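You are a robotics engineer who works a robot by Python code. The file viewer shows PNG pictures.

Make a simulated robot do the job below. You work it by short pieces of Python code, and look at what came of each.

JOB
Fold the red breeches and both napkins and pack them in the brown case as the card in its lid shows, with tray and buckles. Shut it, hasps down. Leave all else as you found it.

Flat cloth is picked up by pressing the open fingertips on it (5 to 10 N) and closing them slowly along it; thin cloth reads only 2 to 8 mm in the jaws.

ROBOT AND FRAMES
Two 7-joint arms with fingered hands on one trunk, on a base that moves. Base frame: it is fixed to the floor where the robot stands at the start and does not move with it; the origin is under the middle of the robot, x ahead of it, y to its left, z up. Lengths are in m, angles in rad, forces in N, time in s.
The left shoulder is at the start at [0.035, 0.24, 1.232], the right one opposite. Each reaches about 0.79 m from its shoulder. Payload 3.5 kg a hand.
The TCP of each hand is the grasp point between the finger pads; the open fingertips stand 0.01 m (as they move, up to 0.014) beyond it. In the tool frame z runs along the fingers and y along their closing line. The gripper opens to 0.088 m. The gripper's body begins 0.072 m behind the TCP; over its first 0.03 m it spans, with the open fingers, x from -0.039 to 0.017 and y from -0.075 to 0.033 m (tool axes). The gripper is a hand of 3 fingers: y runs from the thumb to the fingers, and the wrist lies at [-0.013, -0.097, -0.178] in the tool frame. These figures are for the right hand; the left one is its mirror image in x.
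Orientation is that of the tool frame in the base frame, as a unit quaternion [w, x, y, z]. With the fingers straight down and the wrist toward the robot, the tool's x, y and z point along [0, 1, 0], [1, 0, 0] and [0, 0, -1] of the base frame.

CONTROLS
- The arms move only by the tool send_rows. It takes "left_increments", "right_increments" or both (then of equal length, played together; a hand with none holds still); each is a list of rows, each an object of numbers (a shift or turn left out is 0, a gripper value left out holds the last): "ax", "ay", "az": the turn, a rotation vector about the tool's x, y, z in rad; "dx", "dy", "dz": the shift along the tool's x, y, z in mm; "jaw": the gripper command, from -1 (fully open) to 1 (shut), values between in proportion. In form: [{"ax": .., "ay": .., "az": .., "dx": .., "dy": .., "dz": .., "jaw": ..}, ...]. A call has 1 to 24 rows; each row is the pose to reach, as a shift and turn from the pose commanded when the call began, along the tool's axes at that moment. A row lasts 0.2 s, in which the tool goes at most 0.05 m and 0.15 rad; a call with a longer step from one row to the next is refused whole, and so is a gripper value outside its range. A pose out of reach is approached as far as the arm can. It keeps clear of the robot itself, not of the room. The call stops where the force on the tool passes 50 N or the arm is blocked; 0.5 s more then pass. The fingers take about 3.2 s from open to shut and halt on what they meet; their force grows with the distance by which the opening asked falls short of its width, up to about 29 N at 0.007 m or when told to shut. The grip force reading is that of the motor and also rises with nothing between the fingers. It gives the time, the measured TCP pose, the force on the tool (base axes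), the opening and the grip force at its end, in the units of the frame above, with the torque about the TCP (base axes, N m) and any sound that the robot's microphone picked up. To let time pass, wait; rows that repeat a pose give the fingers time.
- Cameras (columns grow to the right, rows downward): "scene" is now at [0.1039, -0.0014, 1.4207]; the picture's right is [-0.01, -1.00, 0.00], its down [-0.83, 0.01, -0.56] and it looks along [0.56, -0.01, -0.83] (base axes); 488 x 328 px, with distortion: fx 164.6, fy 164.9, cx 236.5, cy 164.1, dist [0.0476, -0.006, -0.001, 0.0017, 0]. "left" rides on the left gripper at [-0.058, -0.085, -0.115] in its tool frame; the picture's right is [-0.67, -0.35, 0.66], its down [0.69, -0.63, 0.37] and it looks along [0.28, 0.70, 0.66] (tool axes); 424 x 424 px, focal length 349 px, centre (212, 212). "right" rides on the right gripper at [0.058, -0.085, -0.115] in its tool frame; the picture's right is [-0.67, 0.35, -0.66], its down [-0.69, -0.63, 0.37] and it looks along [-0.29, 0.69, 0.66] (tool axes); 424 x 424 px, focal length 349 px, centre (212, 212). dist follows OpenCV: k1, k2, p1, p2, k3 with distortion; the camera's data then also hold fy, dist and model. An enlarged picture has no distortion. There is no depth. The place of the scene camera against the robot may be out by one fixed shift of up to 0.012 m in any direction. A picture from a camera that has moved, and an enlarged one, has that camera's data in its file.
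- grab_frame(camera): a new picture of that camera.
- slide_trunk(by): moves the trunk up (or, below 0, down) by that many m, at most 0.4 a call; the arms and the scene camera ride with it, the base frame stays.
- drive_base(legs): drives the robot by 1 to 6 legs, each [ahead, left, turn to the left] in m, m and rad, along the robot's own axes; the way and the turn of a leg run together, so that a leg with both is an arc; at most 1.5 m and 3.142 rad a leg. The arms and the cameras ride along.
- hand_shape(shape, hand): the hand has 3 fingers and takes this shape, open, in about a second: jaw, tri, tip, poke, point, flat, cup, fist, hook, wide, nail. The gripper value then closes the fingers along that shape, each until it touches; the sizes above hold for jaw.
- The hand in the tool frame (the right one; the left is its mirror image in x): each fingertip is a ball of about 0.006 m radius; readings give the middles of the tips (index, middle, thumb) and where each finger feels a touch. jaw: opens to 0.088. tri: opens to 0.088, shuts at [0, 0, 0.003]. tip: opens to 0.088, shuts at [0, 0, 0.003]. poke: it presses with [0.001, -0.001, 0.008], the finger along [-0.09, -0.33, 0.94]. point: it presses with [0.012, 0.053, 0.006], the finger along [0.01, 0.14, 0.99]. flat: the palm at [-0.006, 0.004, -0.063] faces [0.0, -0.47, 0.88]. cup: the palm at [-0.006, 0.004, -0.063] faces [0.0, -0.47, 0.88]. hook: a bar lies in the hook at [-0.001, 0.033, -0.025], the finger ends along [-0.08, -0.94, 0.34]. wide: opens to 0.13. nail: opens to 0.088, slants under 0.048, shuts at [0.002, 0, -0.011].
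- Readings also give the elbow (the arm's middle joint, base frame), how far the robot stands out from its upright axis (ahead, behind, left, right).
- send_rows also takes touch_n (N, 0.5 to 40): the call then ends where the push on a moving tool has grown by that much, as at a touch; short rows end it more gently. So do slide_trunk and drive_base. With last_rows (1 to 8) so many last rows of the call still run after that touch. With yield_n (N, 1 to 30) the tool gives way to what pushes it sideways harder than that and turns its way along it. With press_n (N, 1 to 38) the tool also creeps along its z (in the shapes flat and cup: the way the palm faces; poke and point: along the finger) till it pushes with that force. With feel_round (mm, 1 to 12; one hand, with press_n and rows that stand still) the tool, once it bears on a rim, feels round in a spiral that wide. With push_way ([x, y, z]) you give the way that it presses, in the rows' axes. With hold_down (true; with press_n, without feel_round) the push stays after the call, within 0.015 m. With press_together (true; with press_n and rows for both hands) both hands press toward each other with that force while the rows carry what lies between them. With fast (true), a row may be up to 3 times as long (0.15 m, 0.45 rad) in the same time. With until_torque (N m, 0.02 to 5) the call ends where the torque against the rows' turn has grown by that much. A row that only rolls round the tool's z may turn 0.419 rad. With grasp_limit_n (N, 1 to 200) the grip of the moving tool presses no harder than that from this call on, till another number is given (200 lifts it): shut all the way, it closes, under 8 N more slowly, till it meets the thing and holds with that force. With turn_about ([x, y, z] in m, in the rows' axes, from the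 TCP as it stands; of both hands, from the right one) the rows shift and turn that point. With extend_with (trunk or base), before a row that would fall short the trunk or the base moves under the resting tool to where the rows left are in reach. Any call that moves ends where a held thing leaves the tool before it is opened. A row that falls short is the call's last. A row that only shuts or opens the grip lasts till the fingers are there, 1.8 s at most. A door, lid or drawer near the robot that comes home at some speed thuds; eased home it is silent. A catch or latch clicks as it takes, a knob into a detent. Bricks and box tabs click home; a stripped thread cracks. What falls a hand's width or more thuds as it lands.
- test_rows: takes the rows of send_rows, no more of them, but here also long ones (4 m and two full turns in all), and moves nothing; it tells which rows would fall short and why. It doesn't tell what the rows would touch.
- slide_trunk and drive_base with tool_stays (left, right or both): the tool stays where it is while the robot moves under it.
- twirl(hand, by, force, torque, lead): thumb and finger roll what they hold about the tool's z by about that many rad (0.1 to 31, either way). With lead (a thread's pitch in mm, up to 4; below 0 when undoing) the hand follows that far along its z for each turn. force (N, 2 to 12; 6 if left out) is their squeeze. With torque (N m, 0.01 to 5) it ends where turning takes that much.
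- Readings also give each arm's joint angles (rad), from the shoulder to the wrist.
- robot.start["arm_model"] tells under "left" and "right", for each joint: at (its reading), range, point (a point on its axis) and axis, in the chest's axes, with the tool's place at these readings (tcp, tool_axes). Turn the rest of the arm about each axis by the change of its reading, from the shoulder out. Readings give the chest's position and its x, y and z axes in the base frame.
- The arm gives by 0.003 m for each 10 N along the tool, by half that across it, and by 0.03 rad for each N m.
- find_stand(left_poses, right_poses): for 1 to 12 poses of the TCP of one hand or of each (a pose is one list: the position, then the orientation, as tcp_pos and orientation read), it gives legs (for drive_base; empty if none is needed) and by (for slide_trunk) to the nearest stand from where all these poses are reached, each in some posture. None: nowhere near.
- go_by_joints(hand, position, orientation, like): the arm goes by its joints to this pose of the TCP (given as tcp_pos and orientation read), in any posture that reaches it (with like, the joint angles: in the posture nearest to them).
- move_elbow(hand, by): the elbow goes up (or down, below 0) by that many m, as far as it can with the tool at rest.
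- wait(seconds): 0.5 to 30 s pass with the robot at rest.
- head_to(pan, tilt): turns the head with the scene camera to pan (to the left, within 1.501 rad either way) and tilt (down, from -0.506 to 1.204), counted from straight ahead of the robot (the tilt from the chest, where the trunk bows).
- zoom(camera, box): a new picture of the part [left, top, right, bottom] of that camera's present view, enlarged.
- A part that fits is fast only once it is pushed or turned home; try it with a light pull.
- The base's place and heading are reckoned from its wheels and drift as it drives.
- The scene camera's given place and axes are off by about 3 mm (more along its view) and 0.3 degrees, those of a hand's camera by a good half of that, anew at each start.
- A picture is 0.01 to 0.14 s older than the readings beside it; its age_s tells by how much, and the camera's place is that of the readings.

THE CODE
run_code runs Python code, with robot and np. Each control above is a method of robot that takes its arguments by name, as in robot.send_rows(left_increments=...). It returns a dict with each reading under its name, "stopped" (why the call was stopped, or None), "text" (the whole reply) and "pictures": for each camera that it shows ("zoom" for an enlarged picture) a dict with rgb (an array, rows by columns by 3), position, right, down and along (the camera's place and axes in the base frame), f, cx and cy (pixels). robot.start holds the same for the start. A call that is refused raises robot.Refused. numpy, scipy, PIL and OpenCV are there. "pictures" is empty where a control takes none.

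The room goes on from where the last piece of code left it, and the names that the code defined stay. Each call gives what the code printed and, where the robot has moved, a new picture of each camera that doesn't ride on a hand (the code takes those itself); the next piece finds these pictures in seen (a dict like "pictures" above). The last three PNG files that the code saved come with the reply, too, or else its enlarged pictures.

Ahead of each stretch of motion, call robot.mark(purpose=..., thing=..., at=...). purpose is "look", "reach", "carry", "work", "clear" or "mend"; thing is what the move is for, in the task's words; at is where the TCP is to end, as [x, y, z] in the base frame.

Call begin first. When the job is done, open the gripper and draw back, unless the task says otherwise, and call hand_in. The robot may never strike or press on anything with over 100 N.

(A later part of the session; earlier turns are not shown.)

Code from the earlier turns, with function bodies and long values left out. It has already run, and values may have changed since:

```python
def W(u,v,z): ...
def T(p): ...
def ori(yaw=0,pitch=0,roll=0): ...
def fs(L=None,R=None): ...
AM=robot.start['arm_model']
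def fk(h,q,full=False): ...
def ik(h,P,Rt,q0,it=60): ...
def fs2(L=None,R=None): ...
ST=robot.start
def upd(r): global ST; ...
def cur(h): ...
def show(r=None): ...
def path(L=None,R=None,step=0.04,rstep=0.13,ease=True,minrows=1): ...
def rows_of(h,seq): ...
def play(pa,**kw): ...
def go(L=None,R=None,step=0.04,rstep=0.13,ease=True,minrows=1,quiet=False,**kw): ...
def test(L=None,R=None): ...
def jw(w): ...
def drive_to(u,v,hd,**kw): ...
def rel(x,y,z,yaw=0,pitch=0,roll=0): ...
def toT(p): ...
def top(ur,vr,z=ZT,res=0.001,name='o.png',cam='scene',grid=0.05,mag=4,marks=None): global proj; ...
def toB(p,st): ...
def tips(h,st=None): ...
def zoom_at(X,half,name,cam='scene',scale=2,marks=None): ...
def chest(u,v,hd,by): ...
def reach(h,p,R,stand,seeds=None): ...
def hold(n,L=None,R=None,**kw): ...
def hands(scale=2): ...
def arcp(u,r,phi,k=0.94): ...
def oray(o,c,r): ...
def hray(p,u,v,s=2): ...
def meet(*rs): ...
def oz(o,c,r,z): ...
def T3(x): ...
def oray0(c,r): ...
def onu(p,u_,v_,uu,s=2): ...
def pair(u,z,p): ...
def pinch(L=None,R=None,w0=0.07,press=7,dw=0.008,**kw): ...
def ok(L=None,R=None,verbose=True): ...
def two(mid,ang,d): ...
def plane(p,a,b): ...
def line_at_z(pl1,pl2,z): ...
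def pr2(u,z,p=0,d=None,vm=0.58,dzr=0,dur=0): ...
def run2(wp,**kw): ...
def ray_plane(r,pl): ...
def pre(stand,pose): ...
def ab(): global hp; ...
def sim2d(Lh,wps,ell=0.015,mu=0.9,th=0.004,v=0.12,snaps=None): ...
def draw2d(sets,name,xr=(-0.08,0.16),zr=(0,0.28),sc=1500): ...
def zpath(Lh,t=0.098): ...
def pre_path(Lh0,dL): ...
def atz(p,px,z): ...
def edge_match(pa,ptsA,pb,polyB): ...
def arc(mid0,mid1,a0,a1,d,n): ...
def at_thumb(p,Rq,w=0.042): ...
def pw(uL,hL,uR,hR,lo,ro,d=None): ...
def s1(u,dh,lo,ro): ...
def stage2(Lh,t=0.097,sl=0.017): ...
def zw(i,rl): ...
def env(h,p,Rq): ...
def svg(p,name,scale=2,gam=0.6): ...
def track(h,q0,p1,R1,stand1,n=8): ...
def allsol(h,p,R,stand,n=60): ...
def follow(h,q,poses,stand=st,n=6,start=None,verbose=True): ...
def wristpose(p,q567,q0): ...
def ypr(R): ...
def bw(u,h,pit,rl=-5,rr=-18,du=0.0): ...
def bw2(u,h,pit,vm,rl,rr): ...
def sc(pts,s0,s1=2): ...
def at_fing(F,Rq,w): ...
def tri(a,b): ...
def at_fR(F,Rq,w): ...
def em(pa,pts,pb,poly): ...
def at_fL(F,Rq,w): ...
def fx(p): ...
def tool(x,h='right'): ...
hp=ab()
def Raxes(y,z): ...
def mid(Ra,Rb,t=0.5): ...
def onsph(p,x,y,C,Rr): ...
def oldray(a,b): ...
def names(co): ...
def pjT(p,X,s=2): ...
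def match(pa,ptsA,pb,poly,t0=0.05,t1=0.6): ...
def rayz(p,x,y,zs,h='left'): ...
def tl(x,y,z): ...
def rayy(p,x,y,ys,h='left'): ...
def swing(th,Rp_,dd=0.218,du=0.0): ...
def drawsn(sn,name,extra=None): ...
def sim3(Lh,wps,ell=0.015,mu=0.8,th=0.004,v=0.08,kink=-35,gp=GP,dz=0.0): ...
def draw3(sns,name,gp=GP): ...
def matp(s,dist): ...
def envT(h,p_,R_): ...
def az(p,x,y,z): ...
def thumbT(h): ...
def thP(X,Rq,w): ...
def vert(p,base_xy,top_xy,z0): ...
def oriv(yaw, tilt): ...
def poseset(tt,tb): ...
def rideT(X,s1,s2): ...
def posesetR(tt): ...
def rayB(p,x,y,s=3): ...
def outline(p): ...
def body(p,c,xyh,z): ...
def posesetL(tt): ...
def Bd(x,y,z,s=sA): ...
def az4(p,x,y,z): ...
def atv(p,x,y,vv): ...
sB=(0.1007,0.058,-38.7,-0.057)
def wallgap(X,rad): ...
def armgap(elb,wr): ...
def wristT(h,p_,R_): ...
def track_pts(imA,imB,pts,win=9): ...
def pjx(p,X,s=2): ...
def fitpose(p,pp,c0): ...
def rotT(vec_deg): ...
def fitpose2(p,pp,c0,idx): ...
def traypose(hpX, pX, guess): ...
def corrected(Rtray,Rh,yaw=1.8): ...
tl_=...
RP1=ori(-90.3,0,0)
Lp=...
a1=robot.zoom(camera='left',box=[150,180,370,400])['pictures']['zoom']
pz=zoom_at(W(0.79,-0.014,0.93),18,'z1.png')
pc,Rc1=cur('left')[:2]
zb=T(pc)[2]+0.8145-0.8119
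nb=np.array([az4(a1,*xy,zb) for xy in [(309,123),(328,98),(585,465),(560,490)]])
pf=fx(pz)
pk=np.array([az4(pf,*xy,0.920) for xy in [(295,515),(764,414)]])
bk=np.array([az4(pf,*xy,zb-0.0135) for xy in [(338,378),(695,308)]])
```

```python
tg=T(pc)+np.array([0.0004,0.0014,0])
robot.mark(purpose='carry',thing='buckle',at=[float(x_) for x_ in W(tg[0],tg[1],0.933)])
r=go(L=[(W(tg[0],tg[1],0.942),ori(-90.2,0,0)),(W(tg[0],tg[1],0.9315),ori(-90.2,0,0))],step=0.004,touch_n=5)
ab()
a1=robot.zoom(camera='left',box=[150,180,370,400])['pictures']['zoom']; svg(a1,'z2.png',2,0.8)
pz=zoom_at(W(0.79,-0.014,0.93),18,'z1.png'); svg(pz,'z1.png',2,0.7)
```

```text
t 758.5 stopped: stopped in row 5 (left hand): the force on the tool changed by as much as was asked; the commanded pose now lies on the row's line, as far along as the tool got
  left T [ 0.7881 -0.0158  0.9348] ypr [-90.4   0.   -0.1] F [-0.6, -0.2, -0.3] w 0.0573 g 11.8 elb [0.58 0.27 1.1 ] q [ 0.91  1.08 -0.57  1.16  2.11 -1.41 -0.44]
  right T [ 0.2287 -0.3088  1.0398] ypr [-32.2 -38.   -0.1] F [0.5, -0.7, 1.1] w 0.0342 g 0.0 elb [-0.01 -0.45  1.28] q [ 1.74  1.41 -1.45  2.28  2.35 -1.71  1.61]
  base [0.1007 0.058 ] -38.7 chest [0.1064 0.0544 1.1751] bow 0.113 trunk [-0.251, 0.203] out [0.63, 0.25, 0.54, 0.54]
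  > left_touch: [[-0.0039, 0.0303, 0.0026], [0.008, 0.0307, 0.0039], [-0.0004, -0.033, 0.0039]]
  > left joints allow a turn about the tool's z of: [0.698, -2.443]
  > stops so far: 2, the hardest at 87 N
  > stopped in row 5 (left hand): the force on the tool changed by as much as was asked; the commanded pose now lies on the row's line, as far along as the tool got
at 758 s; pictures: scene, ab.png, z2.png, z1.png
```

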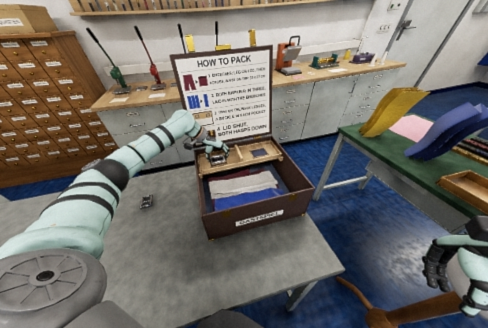

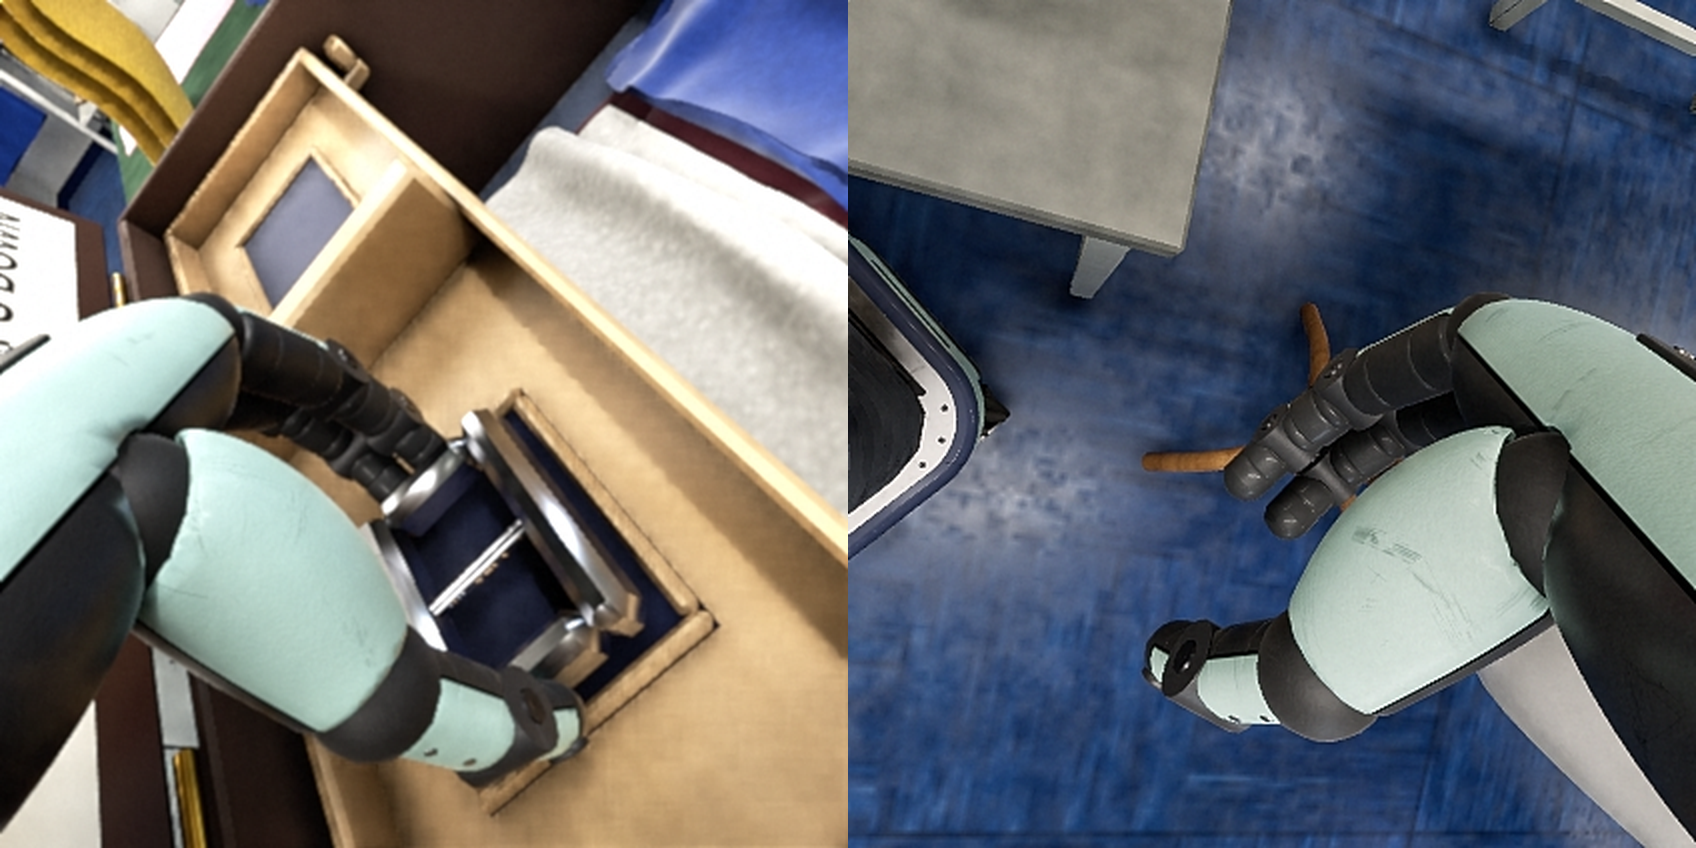

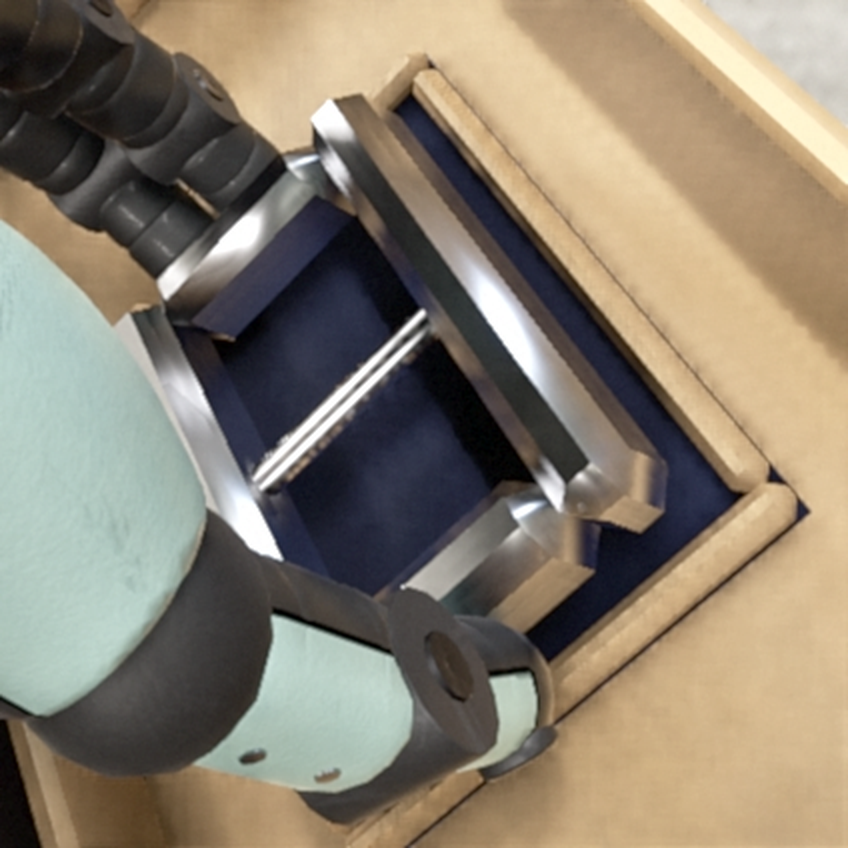

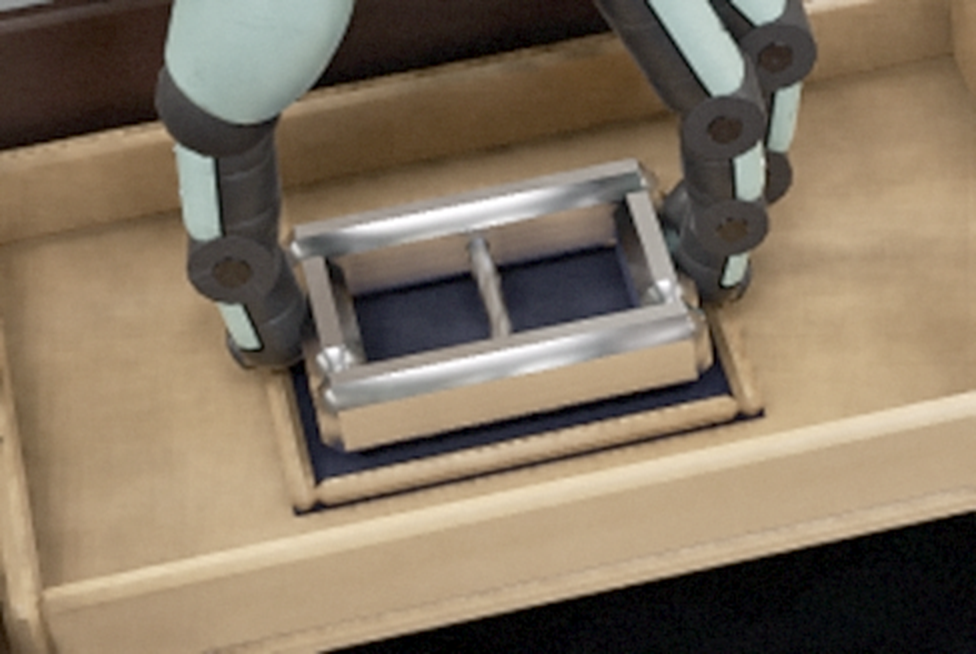

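```python
pc=cur('left')[0]; zf=T(pc)[2]-0.0129+0.002
print('buckle near foot',az4(a1,400,117,zf),az4(a1,665,462,zf),'rim inner foot',az4(a1,412,95,0.9205),az4(a1,738,492,0.9205))
print('buckle left foot',az4(a1,594,570,zf),az4(a1,520,632,zf),'left rim inner top',az4(a1,757,485,0.9235),az4(a1,550,665,0.9235))
print('far bar inner foot',az4(a1,222,365,zf),az4(a1,322,568,zf))
```

```text
buckle near foot [ 0.7653 -0.0438  0.9239] [0.7635 0.0128 0.9239] rim inner foot [ 0.7632 -0.0481  0.9205] [0.7602 0.0182 0.9205]
buckle left foot [0.7757 0.0167 0.9239] [0.7859 0.0169 0.9239] left rim inner top [0.7577 0.0199 0.9235] [0.785  0.0211 0.9235]
far bar inner foot [ 0.8043 -0.0348  0.9239] [ 0.8035 -0.003   0.9239]
at 758 s; pictures: none, as the robot has not moved
```

```python
j72=jw(0.072); j60=jw(0.060)
RB2=ori(-85,0,0); pc,Rc1=cur('left')[:2]
robot.mark(purpose='clear',thing='buckle',at=[float(x_) for x_ in pc+np.array([0,0,0.05])])
r=hold(1,L=j72)
Lp=[(pc+np.array([0,0,0.04]),Rc1,j72),(W(0.775,0.04,1.005),ori(-89,0,0),j72),(W(0.755,0.20,0.995),ori(-87,0,0),j60),(W(0.746,0.305,0.92),RB2,j60),(W(0.745,0.316,0.845),RB2,j60)]
assert ok(L=[l[:2] for l in Lp]+[(W(0.745,0.316,0.812),RB2)])
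robot.mark(purpose='reach',thing='buckle',at=[float(x_) for x_ in W(0.745,0.316,0.812)])
r=go(L=Lp,step=0.035)
ab()
a1=robot.zoom(camera='left',box=[180,200,380,400])['pictures']['zoom']; svg(a1,'z2.png',2,0.8)
pz=zoom_at(W(0.79,-0.06,0.93),32,'z1.png'); svg(pz,'z1.png',2,0.7)
```

```text
t 759.6 stopped: None
  left T [ 0.7881 -0.0159  0.9347] ypr [-90.5  -0.1  -0.2] F [-0.9, -0.1, -0.7] w 0.073 g 0.1 elb [0.58 0.27 1.1 ] q [ 0.91  1.08 -0.57  1.16  2.11 -1.41 -0.44]
  right T [ 0.2287 -0.3088  1.0399] ypr [-32.2 -38.   -0.1] F [0.4, -0.7, 1.1] w 0.0342 g 0.1 elb [-0.01 -0.45  1.28] q [ 1.74  1.41 -1.45  2.28  2.35 -1.71  1.61]
  base [0.1007 0.058 ] -38.7 chest [0.1065 0.0543 1.1752] bow 0.113 trunk [-0.251, 0.203] out [0.64, 0.25, 0.54, 0.54]
  > left_mean force: [-0.78, 0.16, -0.33]
  > right_mean force: [0.43, -0.64, 1.06]
  > left joints allow a turn about the tool's z of: [0.698, -2.443]
  > stops so far: 2, the hardest at 87 N
t 763.2 stopped: None
  left T [0.7436 0.3171 0.8444] ypr [-84.6   0.1   0.3] F [-1.6, 0.3, -1.2] w 0.0605 g 0.0 elb [0.46 0.45 1.08] q [-0.1   1.27  0.14  1.17  2.41 -1.47 -1.02]
  right T [ 0.2291 -0.3085  1.04  ] ypr [-32.1 -38.   -0.2] F [0.0, 0.4, 2.1] w 0.0342 g 0.1 elb [-0.01 -0.45  1.28] q [ 1.76  1.41 -1.46  2.27  2.35 -1.7   1.6 ]
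  base [0.1007 0.0581] -38.7 chest [0.1063 0.0555 1.1747] bow 0.113 trunk [-0.251, 0.203] out [0.42, 0.25, 0.74, 0.54]
  > left joints allow a turn about the tool's z of: [3.142, -0.873]
  > stops so far: 2, the hardest at 87 N
at 763 s; pictures: scene, ab.png, z2.png, z1.png
```

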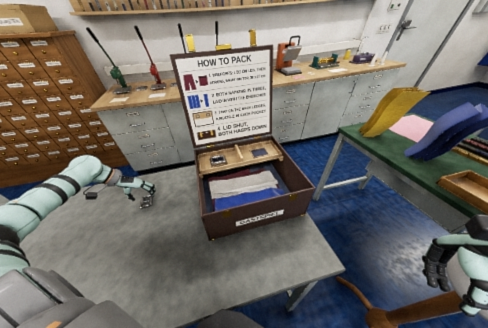

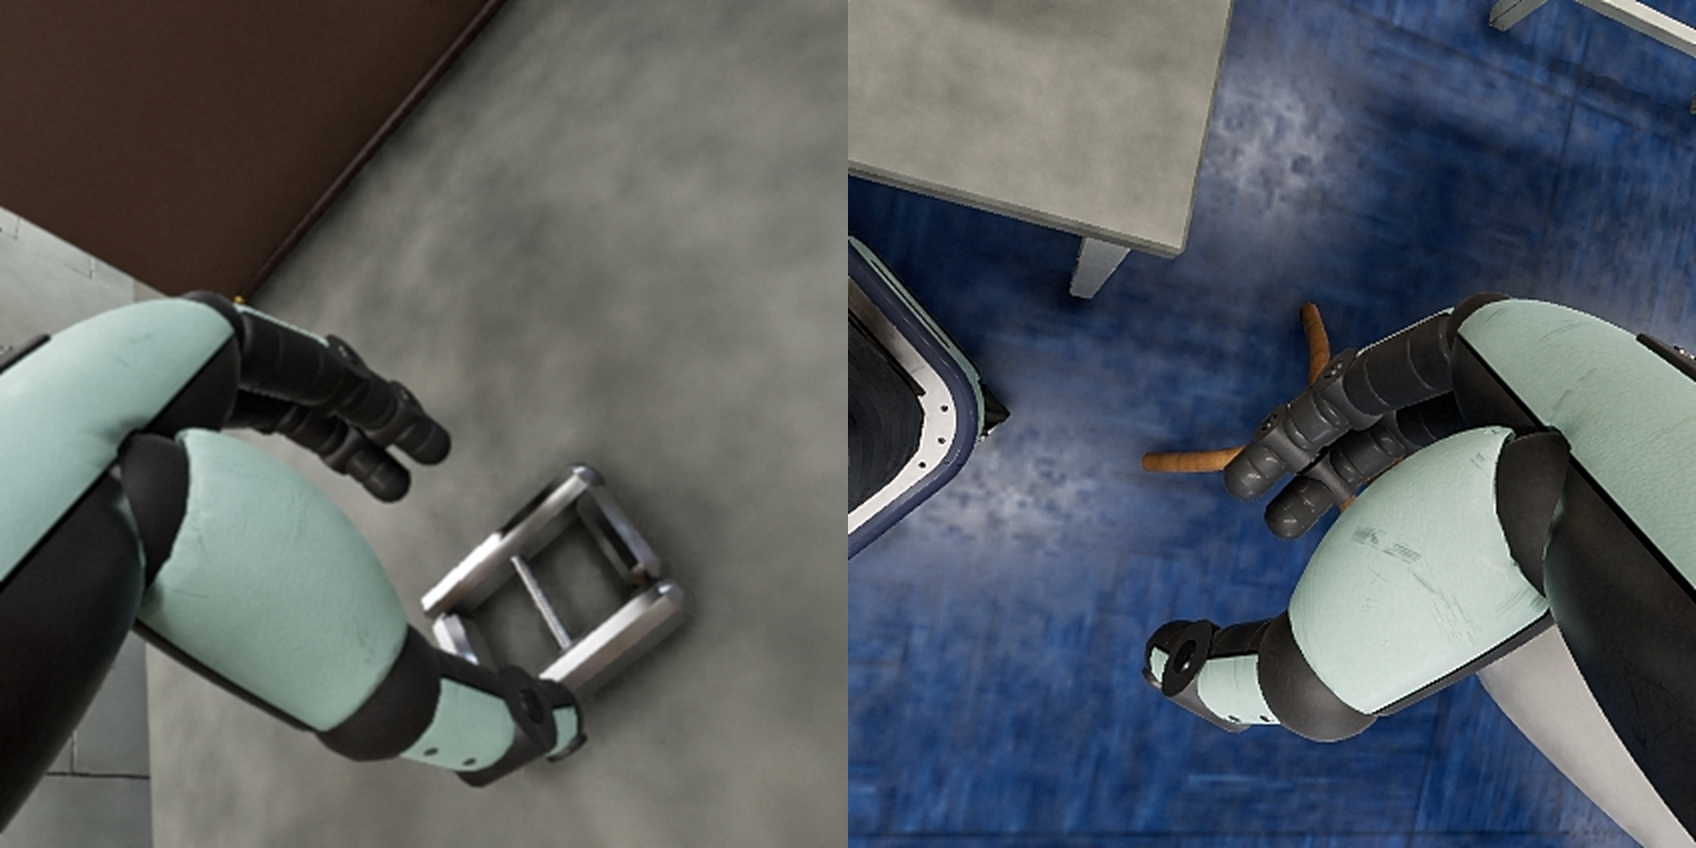

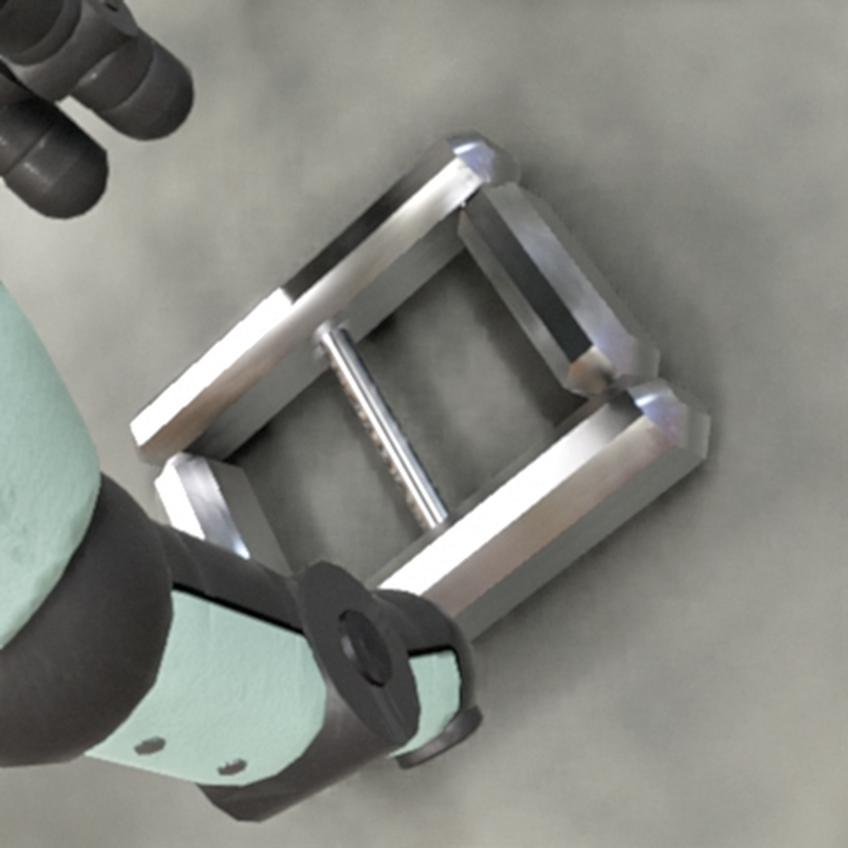

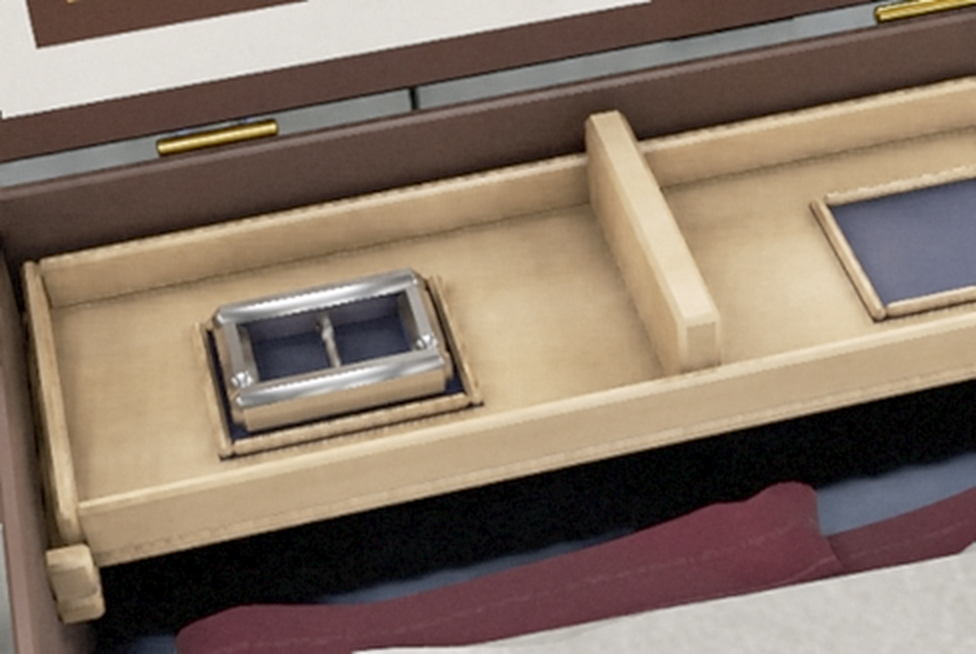

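```python
show()
import inspect
pts={'fb':[(130,424),(446,139),(456,156),(139,447)],'tb':[(380,585),(628,392),(643,413),(412,600)],'sb':[(465,205),(482,192),(594,345),(572,365)],'pin':[(332,332),(436,524)]}
for k,v in pts.items():
    for x,y in v:
        X=az4(a1,x,y,0.8145); print(k,np.round(X,4),np.round(tool(X,'left'),4))
```

```text
t 763.2 stopped: None
  left T [0.7436 0.3171 0.8444] ypr [-84.6   0.1   0.3] F [-1.6, 0.3, -1.2] w 0.0605 g 0.0 elb [0.46 0.45 1.08] q [-0.1   1.27  0.14  1.17  2.41 -1.47 -1.02]
  right T [ 0.2291 -0.3085  1.04  ] ypr [-32.1 -38.   -0.2] F [0.0, 0.4, 2.1] w 0.0342 g 0.1 elb [-0.01 -0.45  1.28] q [ 1.76  1.41 -1.46  2.27  2.35 -1.7   1.6 ]
  base [0.1007 0.0581] -38.7 chest [0.1063 0.0555 1.1747] bow 0.113 trunk [-0.251, 0.203] out [0.42, 0.25, 0.74, 0.54]
  > left joints allow a turn about the tool's z of: [3.142, -0.873]
  > stops so far: 2, the hardest at 87 N
fb [0.7781 0.3003 0.8145] [0.0326 0.02   0.0301]
fb [0.7216 0.2957 0.8145] [-0.0241  0.0191  0.0298]
fb [0.7215 0.2985 0.8145] [-0.0239  0.0164  0.0298]
fb [0.7779 0.3039 0.8145] [0.0327 0.0163 0.0301]
tb [0.7532 0.3364 0.8145] [ 0.0112 -0.0183  0.0299]
tb [0.7183 0.3338 0.8145] [-0.0238 -0.0191  0.0297]
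tb [0.718  0.3365 0.8145] [-0.0238 -0.0218  0.0297]
tb [0.7503 0.3396 0.8145] [ 0.0087 -0.0218  0.0299]
sb [0.7236 0.3046 0.8145] [-0.0213  0.0105  0.0298]
sb [0.721  0.3046 0.8145] [-0.0238  0.0103  0.0298]
sb [0.7188 0.3276 0.8145] [-0.0238 -0.0129  0.0297]
sb [0.722  0.3281 0.8145] [-0.0207 -0.013   0.0298]
pin [0.7459 0.3075 0.8145] [0.0012 0.0097 0.0299]
pin [0.744  0.3342 0.8145] [ 0.0019 -0.017   0.0299]
at 763 s; pictures: none, as the robot has not moved
```

```python
p,R=cur('left')
pg=p+R.apply([0.0035,-0.001,0]); g=T(pg); g[2]=0.812
robot.mark(purpose='reach',thing='second buckle',at=W(*g).tolist())
go(L=[(W(*g),ori(-84.6,0,0))],step=0.015,touch_n=8)
hold(2,L=1.0,grasp_limit_n=12)
print(ST['text'][:1500] if 'text' in ST else '')
z=robot.zoom(camera='left',box=[150,130,400,380])['pictures']['zoom'];a2=z;svg(z,'a.png',2,0.8)
print(z['rgb'].shape)
```

```text
t 765.0 stopped: None
  left T [0.747  0.3175 0.8119] ypr [-84.6   0.   -0.3] F [-1.1, -0.1, -0.4] w 0.0605 g 0.0 elb [0.47 0.43 1.06] q [-0.02  1.2   0.08  1.06  2.36 -1.48 -1.08]
  right T [ 0.229  -0.3084  1.04  ] ypr [-32.1 -38.   -0.2] F [0.0, 0.4, 2.1] w 0.0342 g 0.0 elb [-0.01 -0.45  1.28] q [ 1.76  1.41 -1.46  2.27  2.35 -1.7   1.6 ]
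  base [0.1007 0.058 ] -38.7 chest [0.1062 0.0555 1.1747] bow 0.113 trunk [-0.251, 0.203] out [0.42, 0.25, 0.74, 0.54]
  > left joints allow a turn about the tool's z of: [2.967, -0.873]
  > stops so far: 2, the hardest at 87 N
t 766.8 stopped: None
  left T [0.7471 0.3176 0.8118] ypr [-84.6   0.   -0.2] F [-1.0, 0.1, -0.4] w 0.0419 g 11.9 elb [0.47 0.43 1.06] q [-0.02  1.2   0.08  1.06  2.36 -1.48 -1.08]
  right T [ 0.229  -0.3083  1.04  ] ypr [-32.1 -38.   -0.2] F [0.0, 0.4, 2.1] w 0.0342 g 0.0 elb [-0.01 -0.45  1.28] q [ 1.76  1.41 -1.46  2.27  2.35 -1.7   1.6 ]
  base [0.1007 0.058 ] -38.7 chest [0.1062 0.0556 1.1747] bow 0.113 trunk [-0.251, 0.203] out [0.42, 0.25, 0.74, 0.54]
  > left_mean force: [-1.07, -0.03, -0.41]
  > left_touch: [[-0.0047, 0.0229, 0.003], [0.0089, 0.0233, 0.0023], [0.0002, -0.0242, 0.0025]]
  > right_mean force: [-0.02, 0.43, 2.09]
  > left joints allow a turn about the tool's z of: [2.967, -0.873]
  > stops so far: 2, the hardest at 87 N
t: 766.8
left_tcp_pos: [0.7883, 0.1937, 0.8118]
left_orientation: [0.0, 0.999, -0.033, -0.002]
left_force: [-1.0, 0.1, -0.4]
left_mean force: [-1.07, -0.03, -0.41]
left_torque: [-0.16, -0.12, 0.38]
left_width: 0.0419
left_grip_force: 11.9
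left_shape: jaw
left_fingertips: [[-0.0057, 0.0269, 0.0029], [0.0091, 0.0262, 0.0034], [-0.0004, -0.0277, 0.0015]]
left_touch: [[-0.0047, 0.0229, 0.003], [0.0089, 0.0233, 0.0023], [0.0002, -0.0242, 0.0025]]
left_joint angles: [-0.016, 1.201, 0.082, 1.063, 2.363, -1.482, -1.075]
left_elbow: [0.534, 0.35, 1.062]
right_tcp_pos: [0.1766, -0.341, 1.04]
right_orientation: [-0.296, 0.862, 0.389, -0.136]
right_force: [0.0, 0.4, 2.1]
right_mean force: [-0.02, 0.43, 2.09]
right_torque: [-0.28, 0.17, 0.06]
right_width: 0.0342
right_grip_force: 0.0
right_shape: jaw
right_fingertips: [[0.0042, 0.0229, 0.0028], [-0.0093, 0.0232, 0.003], [-0.0001, -0.0238, 0.0014]]
right_joint angles: [1.758, 1.414, -1.461, 2.272, 2.353, -1.7, 1.602]
right_elbow: [-0.084, -0.446, 1.281]
left joints allow a turn about the tool's z of: [2.967, -0.873]
trunk travel left (down, up): [-0.251, 0.203]
robot x, y, heading: [0.1087, 0.0411, -0.837]
stands out: [0.42, 0.25, 0.74, 0.54]
chest position: [0.1137, 0.0379, 1.1747]
chest axes: [[0.6674, -0.7361, -0.1127], [0.7408, 0.6717, -0.0011], [0.0766, -0.0827, 0.9936]]
head pan, tilt: [0.45, 0.618]
stops so far: 2, the hardest at 87 N
(424, 424, 3)
at 767 s; pictures: scene, a.png
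```

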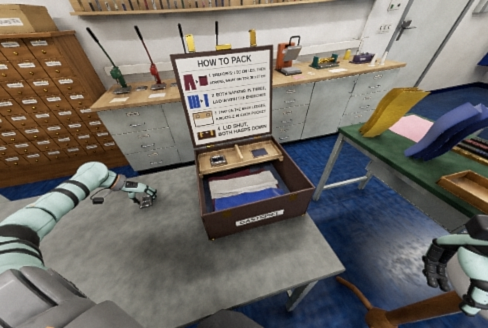

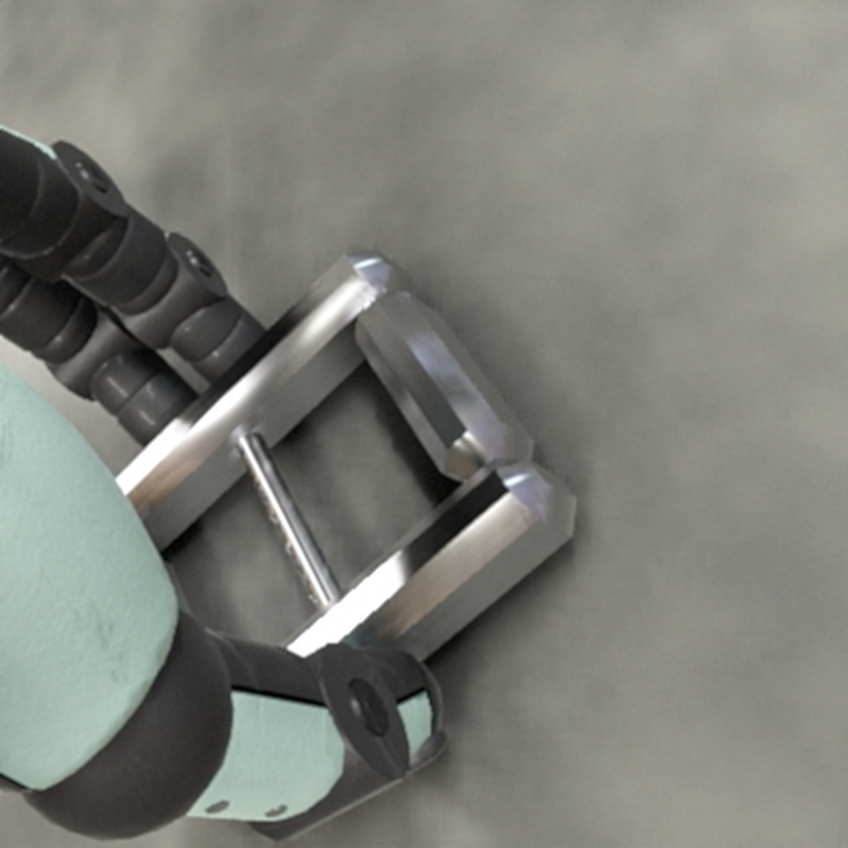

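```python
for k,v,z_ in [('fb',[(120,488),(352,262),(384,280),(135,512)],0.8145),('tb',[(288,645),(498,470),(522,495),(310,652)],0.8145),('sb',[(385,322),(405,303),(490,418),(466,436)],0.8145),('pin',[(250,437),(330,600)],0.812),('low',[(572,535),(430,660)],0.802)]:
    print(k,[tool(az4(a2,x,y,z_),'left').tolist() for x,y in v])
p,R=cur('left');g=T(p)
Lp=[(W(g[0],g[1],0.87),ori(-84.6,0,0)),(W(0.75,0.27,0.975),ori(-72,0,0)),(W(0.76,0.16,1.01),ori(-52,0,0)),(W(0.775,-0.05,1.01),ori(-18,0,0)),(W(0.787,-0.17,0.995),ori(-2,0,0)),(W(0.7928,-0.2048,0.955),ori(1.8,0,0))]
print(ok(L=Lp))
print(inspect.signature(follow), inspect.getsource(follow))
```

```text
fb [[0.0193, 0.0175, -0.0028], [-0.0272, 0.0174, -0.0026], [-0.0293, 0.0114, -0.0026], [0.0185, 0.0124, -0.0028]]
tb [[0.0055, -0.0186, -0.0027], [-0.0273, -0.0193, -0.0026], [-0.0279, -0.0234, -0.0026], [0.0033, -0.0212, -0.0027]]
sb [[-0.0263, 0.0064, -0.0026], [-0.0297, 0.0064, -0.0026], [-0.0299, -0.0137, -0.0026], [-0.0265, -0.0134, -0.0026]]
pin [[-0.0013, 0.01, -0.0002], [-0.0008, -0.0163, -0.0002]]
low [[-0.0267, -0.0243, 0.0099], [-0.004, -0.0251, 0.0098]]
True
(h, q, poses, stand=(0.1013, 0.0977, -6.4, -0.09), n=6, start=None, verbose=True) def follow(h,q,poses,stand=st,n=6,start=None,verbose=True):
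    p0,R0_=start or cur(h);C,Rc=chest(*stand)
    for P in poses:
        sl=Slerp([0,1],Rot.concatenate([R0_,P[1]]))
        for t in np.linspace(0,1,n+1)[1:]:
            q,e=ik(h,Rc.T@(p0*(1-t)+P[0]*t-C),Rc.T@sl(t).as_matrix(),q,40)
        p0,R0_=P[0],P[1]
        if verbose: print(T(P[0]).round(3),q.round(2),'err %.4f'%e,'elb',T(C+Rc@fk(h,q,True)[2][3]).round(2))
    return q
at 767 s; pictures: scene
```

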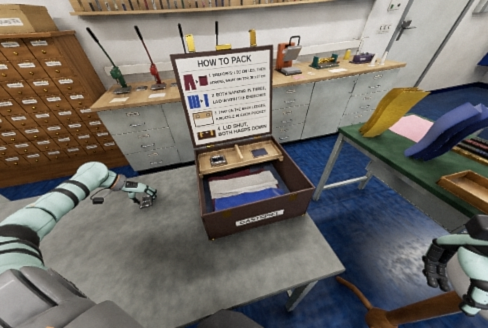

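```python
q=np.array(ST['left_joint angles'])
follow('left',q,Lp,stand=sB)
print(sB)
```

```text
[0.747 0.318 0.87 ] [-0.1   1.31  0.16  1.17  2.45 -1.51 -0.97] err 0.0003 elb [0.47 0.45 1.1 ]
[0.75  0.27  0.975] [-0.35  1.53  0.4   1.46  2.44 -1.29 -0.59] err 0.0001 elb [0.46 0.46 1.17]
[0.76 0.16 1.01] [-0.31  1.96  0.13  1.7   2.27 -0.69 -0.08] err 0.0005 elb [0.49 0.41 1.27]
[ 0.775 -0.05   1.01 ] [-1.12  2.54  1.02  1.54  1.62 -0.91  1.49] err 0.0202 elb [0.55 0.25 1.3 ]
[ 0.787 -0.17   0.995] [-1.12  2.54  1.11  1.63  1.53 -1.04  1.91] err 0.1364 elb [0.55 0.25 1.3 ]
[ 0.793 -0.205  0.955] [-1.12  2.54  1.06  1.67  1.47 -0.98  2.02] err 0.1825 elb [0.55 0.25 1.3 ]
(0.1007, 0.058, -38.7, -0.057)
at 767 s; pictures: none, as the robot has not moved
```

```python
pa=path(Lp,None);N=len(pa['left']);print(N)
idx=np.unique(np.linspace(0,N-1,min(N,24)).round().astype(int))
r=robot.test_rows(left_increments=rows_of('left',[pa['left'][i] for i in idx]));print(r['text'][:900])
print([ (j['range']) for j in AM['left']['joints']] if 'joints' in AM['left'] else AM['left'])
print(reach('left',W(0.7928,-0.2048,0.934),ori(1.8,0,0),sB))
```

```text
19
every row is in reach
left fingertips at the last pose, as now bent (base frame): [[0.774, -0.338, 0.951], [0.776, -0.324, 0.951], [0.72, -0.326, 0.952]]
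{'at': [0.38467, 0.26424, 0.15254, 2.2033, 1.17618, -2.41571, 1.03795], 'range': [[-1.15192, 2.96706], [-0.40143, 2.56563], [-2.56563, 2.56563], [0.03491, 2.51327], [-2.86234, 2.86234], [-2.86234, 2.86234], [-3.00197, 3.00197]], 'point': [[0.0375, 0.1734, 0.001], [0.045, 0.2404, 0.0024], [0.079, 0.262, -0.0784], [0.1849, 0.3135, -0.2556], [0.2567, 0.3095, -0.1921], [0.3572, 0.2878, -0.0271], [0.3929, 0.2878, -0.069]], 'axis': [[0.0006, -0.9554, -0.2952], [0.9262, -0.1108, 0.3603], [-0.3768, -0.2393, 0.8949], [0.128, -0.9702, -0.2056], [-0.5172, 0.1116, -0.8486], [-0.8925, -0.439, -0.1032], [-0.6484, 0.0, 0.7613]], 'slides': [False, False, False, False, False, False, False], 'tcp': [0.4645, 0.2752, -0.1988], 'tool_axes': [[0.0008, 1.0, 0.0006], [0.9982, -0.0008, 0.0597], [0.0597, 0.0006, -0.9982]]}
(0.7, np.float64(0.579), 0.72, 0.147, array([0.55, 0.05, 1.12]), array([ 1.37,  0.49, -0.93,  0.75,  1.07, -1.61,  1.73]))
at 767 s; pictures: scene
```

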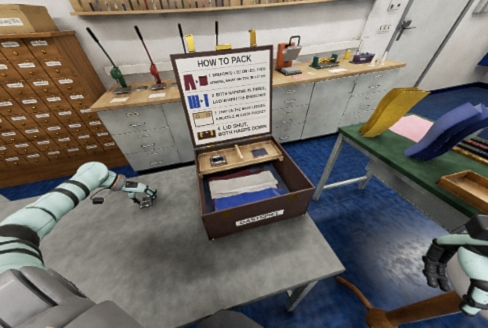

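```python
Rf=ori(1.8,0,0)
tgt=W(0.7928,-0.2048,0.952)-Rf.apply([-0.001,-0.002,0])
Lp[-1]=(tgt,Rf)
robot.mark(purpose='carry',thing='second buckle to the right pocket of the tray',at=tgt.tolist())
go(L=Lp,step=0.035)
z=robot.zoom(camera='left',box=[130,110,424,404])['pictures']['zoom'];a3=z;svg(z,'a.png',2,0.8)
```

```text
t 772.6 stopped: None
  left T [ 0.7922 -0.2049  0.9509] ypr [1.4 0.3 0.3] F [-0.3, -0.9, -1.3] w 0.0419 g 11.9 elb [0.56 0.06 1.12] q [ 1.36  0.51 -0.86  0.85  1.07 -1.71  1.75]
  right T [ 0.2281 -0.3096  1.0396] ypr [-32.2 -38.   -0.1] F [-0.3, -0.7, 0.6] w 0.0342 g 0.0 elb [-0.01 -0.45  1.28] q [ 1.76  1.42 -1.46  2.28  2.36 -1.7   1.61]
  base [0.1007 0.058 ] -38.7 chest [0.1069 0.0525 1.1729] bow 0.116 trunk [-0.251, 0.203] out [0.75, 0.25, 0.36, 0.54]
  > left_touch: [[-0.0046, 0.0212, 0.0028], [0.009, 0.022, 0.0018], [-0.0007, -0.0234, 0.0022]]
  > left joints allow a turn about the tool's z of: [1.396, -0.349]
  > stops so far: 2, the hardest at 87 N
at 773 s; pictures: scene, a.png
```

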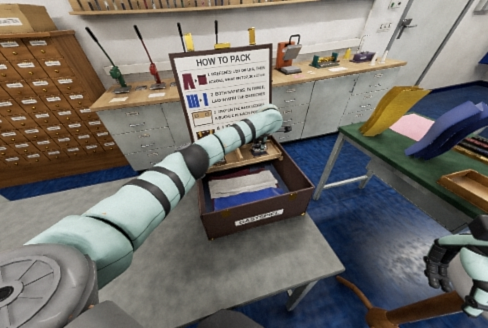

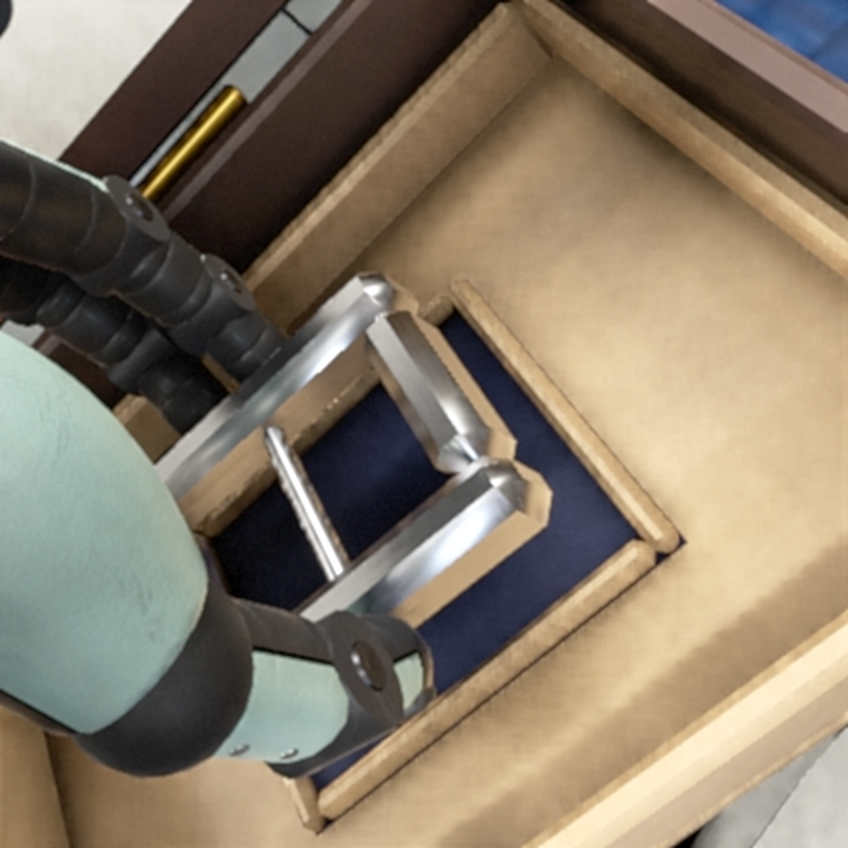

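```python
for k,v,z_ in [('right rim',[(462,290),(666,537)],0.9245),('front rim',[(638,553),(330,795)],0.9245),('left rim',[(298,785),(313,818)],0.9245),('back rim',[(440,303),(205,528)],0.9245),('floor corner',[(455,312),(640,538),(312,780)],0.9205)]:
    print(k,[(tool(az4(a3,x,y,z_),'left').tolist(),az4(a3,x,y,z_).round(4).tolist()) for x,y in v])
zt=T(cur('left')[0])[2]+0.0026
for k,v,z_ in [('fb',[(155,465),(360,280),(388,295)],zt),('tb',[(295,612),(485,468),(508,488)],zt),('pin',[(273,432),(338,572)],zt-0.0025)]:
    print(k,[tool(az4(a3,x,y,z_),'left').tolist() for x,y in v])
```

```text
right rim [([-0.0347, 0.0254, 0.0263], [0.8186, -0.2388, 0.9245]), ([-0.0354, -0.0296, 0.026], [0.7636, -0.2408, 0.9245])]
front rim [([-0.031, -0.029, 0.0261], [0.7641, -0.2363, 0.9245]), ([0.0307, -0.029, 0.0264], [0.7626, -0.1747, 0.9245])]
left rim [([0.0356, -0.0247, 0.0265], [0.7668, -0.1697, 0.9245]), ([0.0353, -0.0302, 0.0265], [0.7613, -0.1702, 0.9245])]
back rim [([-0.0302, 0.0267, 0.0264], [0.8197, -0.2343, 0.9245]), ([0.0335, 0.0261, 0.0267], [0.8176, -0.1706, 0.9245])]
floor corner [([-0.0306, 0.026, 0.0304], [0.8191, -0.2347, 0.9205]), ([-0.0317, -0.0259, 0.0301], [0.7672, -0.237, 0.9205]), ([0.0353, -0.0238, 0.0305], [0.7677, -0.1699, 0.9205])]
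fb [[0.0193, 0.0205, -0.0024], [-0.0283, 0.0177, -0.0027], [-0.0305, 0.0117, -0.0027]]
tb [[0.0063, -0.0179, -0.0027], [-0.0276, -0.0203, -0.0029], [-0.0286, -0.0244, -0.0029]]
pin [[-0.0021, 0.01, -0.0001], [-0.0012, -0.0161, -0.0002]]
at 773 s; pictures: none, as the robot has not moved
```

```python
p,R=cur('left')
pc=p+R.apply([0.0002,-0.0013,0]); Rn=ori(4.0,0,0)
g=T(pc-Rn.apply([-0.0017,-0.002,0]))
robot.mark(purpose='carry',thing='second buckle into the right pocket',at=W(g[0],g[1],0.933).tolist())
r=upd(robot.send_rows(left_increments=rows_of('left',[(W(g[0],g[1],z_),Rn,None) for z_ in (0.945,0.941,0.938,0.9355,0.9335,0.932,0.9305)]),touch_n=5));show(r)
z=robot.zoom(camera='left',box=[130,110,424,404])['pictures']['zoom'];a4=z;svg(z,'a.png',2,0.8)
```

```text
t 774.8 stopped: stopped in row 7 (left hand): the force on the tool changed by as much as was asked; the commanded pose now lies on the row's line, as far along as the tool got
  left T [ 0.7935 -0.2033  0.9338] ypr [ 4.1  0.1 -0.1] F [-1.3, -1.7, -0.4] w 0.0416 g 11.9 elb [0.55 0.06 1.11] q [ 1.35  0.49 -0.87  0.8   1.04 -1.68  1.78]
  right T [ 0.2281 -0.3095  1.0396] ypr [-32.2 -38.   -0.1] F [0.0, -0.2, 1.3] w 0.0342 g 0.1 elb [-0.01 -0.45  1.28] q [ 1.76  1.42 -1.46  2.28  2.36 -1.7   1.61]
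  base [0.1007 0.058 ] -38.7 chest [0.1067 0.0526 1.1729] bow 0.116 trunk [-0.249, 0.205] out [0.75, 0.25, 0.36, 0.54]
  > left_touch: [[-0.006, 0.0231, 0.004], [0.0089, 0.0224, 0.0023], [0.0003, -0.0251, 0.0023]]
  > left joints allow a turn about the tool's z of: [1.571, -0.175]
  > stops so far: 2, the hardest at 87 N
  > stopped in row 7 (left hand): the force on the tool changed by as much as was asked; the commanded pose now lies on the row's line, as far along as the tool got
at 775 s; pictures: scene, a.png
```

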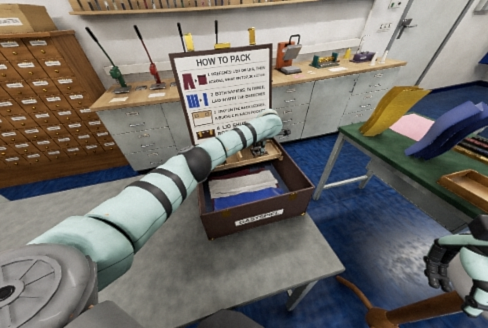

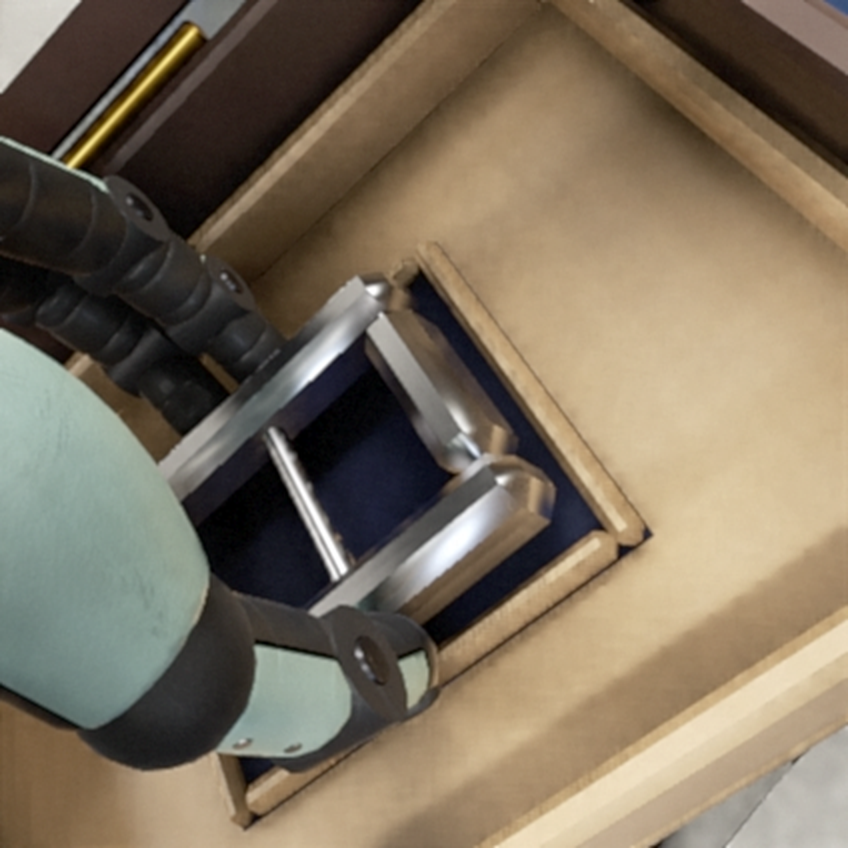

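```python
p,R=cur('left');g=T(p)
robot.mark(purpose='clear',thing='second buckle',at=W(g[0]-0.02,g[1]+0.01,1.0).tolist())
sq=[(p,R,jw(0.058)),(p,R,jw(0.058)),(p,R,jw(0.058)),(W(g[0],g[1],0.945),R,jw(0.058)),(W(g[0]-0.003,g[1],0.965),R,jw(0.058)),(W(g[0]-0.012,g[1]+0.005,0.987),R,jw(0.058)),(W(g[0]-0.02,g[1]+0.01,1.0),R,jw(0.058))]
r=upd(robot.send_rows(left_increments=rows_of('left',sq)));show(r)
z=robot.zoom(camera='left',box=[130,130,424,424])['pictures']['zoom'];a5=z;svg(z,'a.png',2,0.8)
zl=zoom_at(W(0.92,-0.105,1.30),60,'b.png',scale=2.5)
```

```text
t 777.4 stopped: None
  left T [ 0.7732 -0.1921  1.    ] ypr [ 4.1  0.2 -0.2] F [-1.5, -0.5, -2.8] w 0.0589 g 0.1 elb [0.57 0.08 1.13] q [ 1.35  0.58 -0.77  1.05  1.18 -1.99  1.93]
  right T [ 0.228  -0.3095  1.0398] ypr [-32.2 -38.   -0.1] F [0.0, -0.2, 1.3] w 0.0342 g 0.1 elb [-0.01 -0.45  1.28] q [ 1.76  1.42 -1.46  2.28  2.36 -1.7   1.61]
  base [0.1007 0.058 ] -38.7 chest [0.1066 0.053  1.1729] bow 0.116 trunk [-0.249, 0.205] out [0.73, 0.25, 0.38, 0.54]
  > left joints allow a turn about the tool's z of: [1.745, -0.524]
  > stops so far: 2, the hardest at 87 N
at 777 s; pictures: scene, a.png, b.png
```

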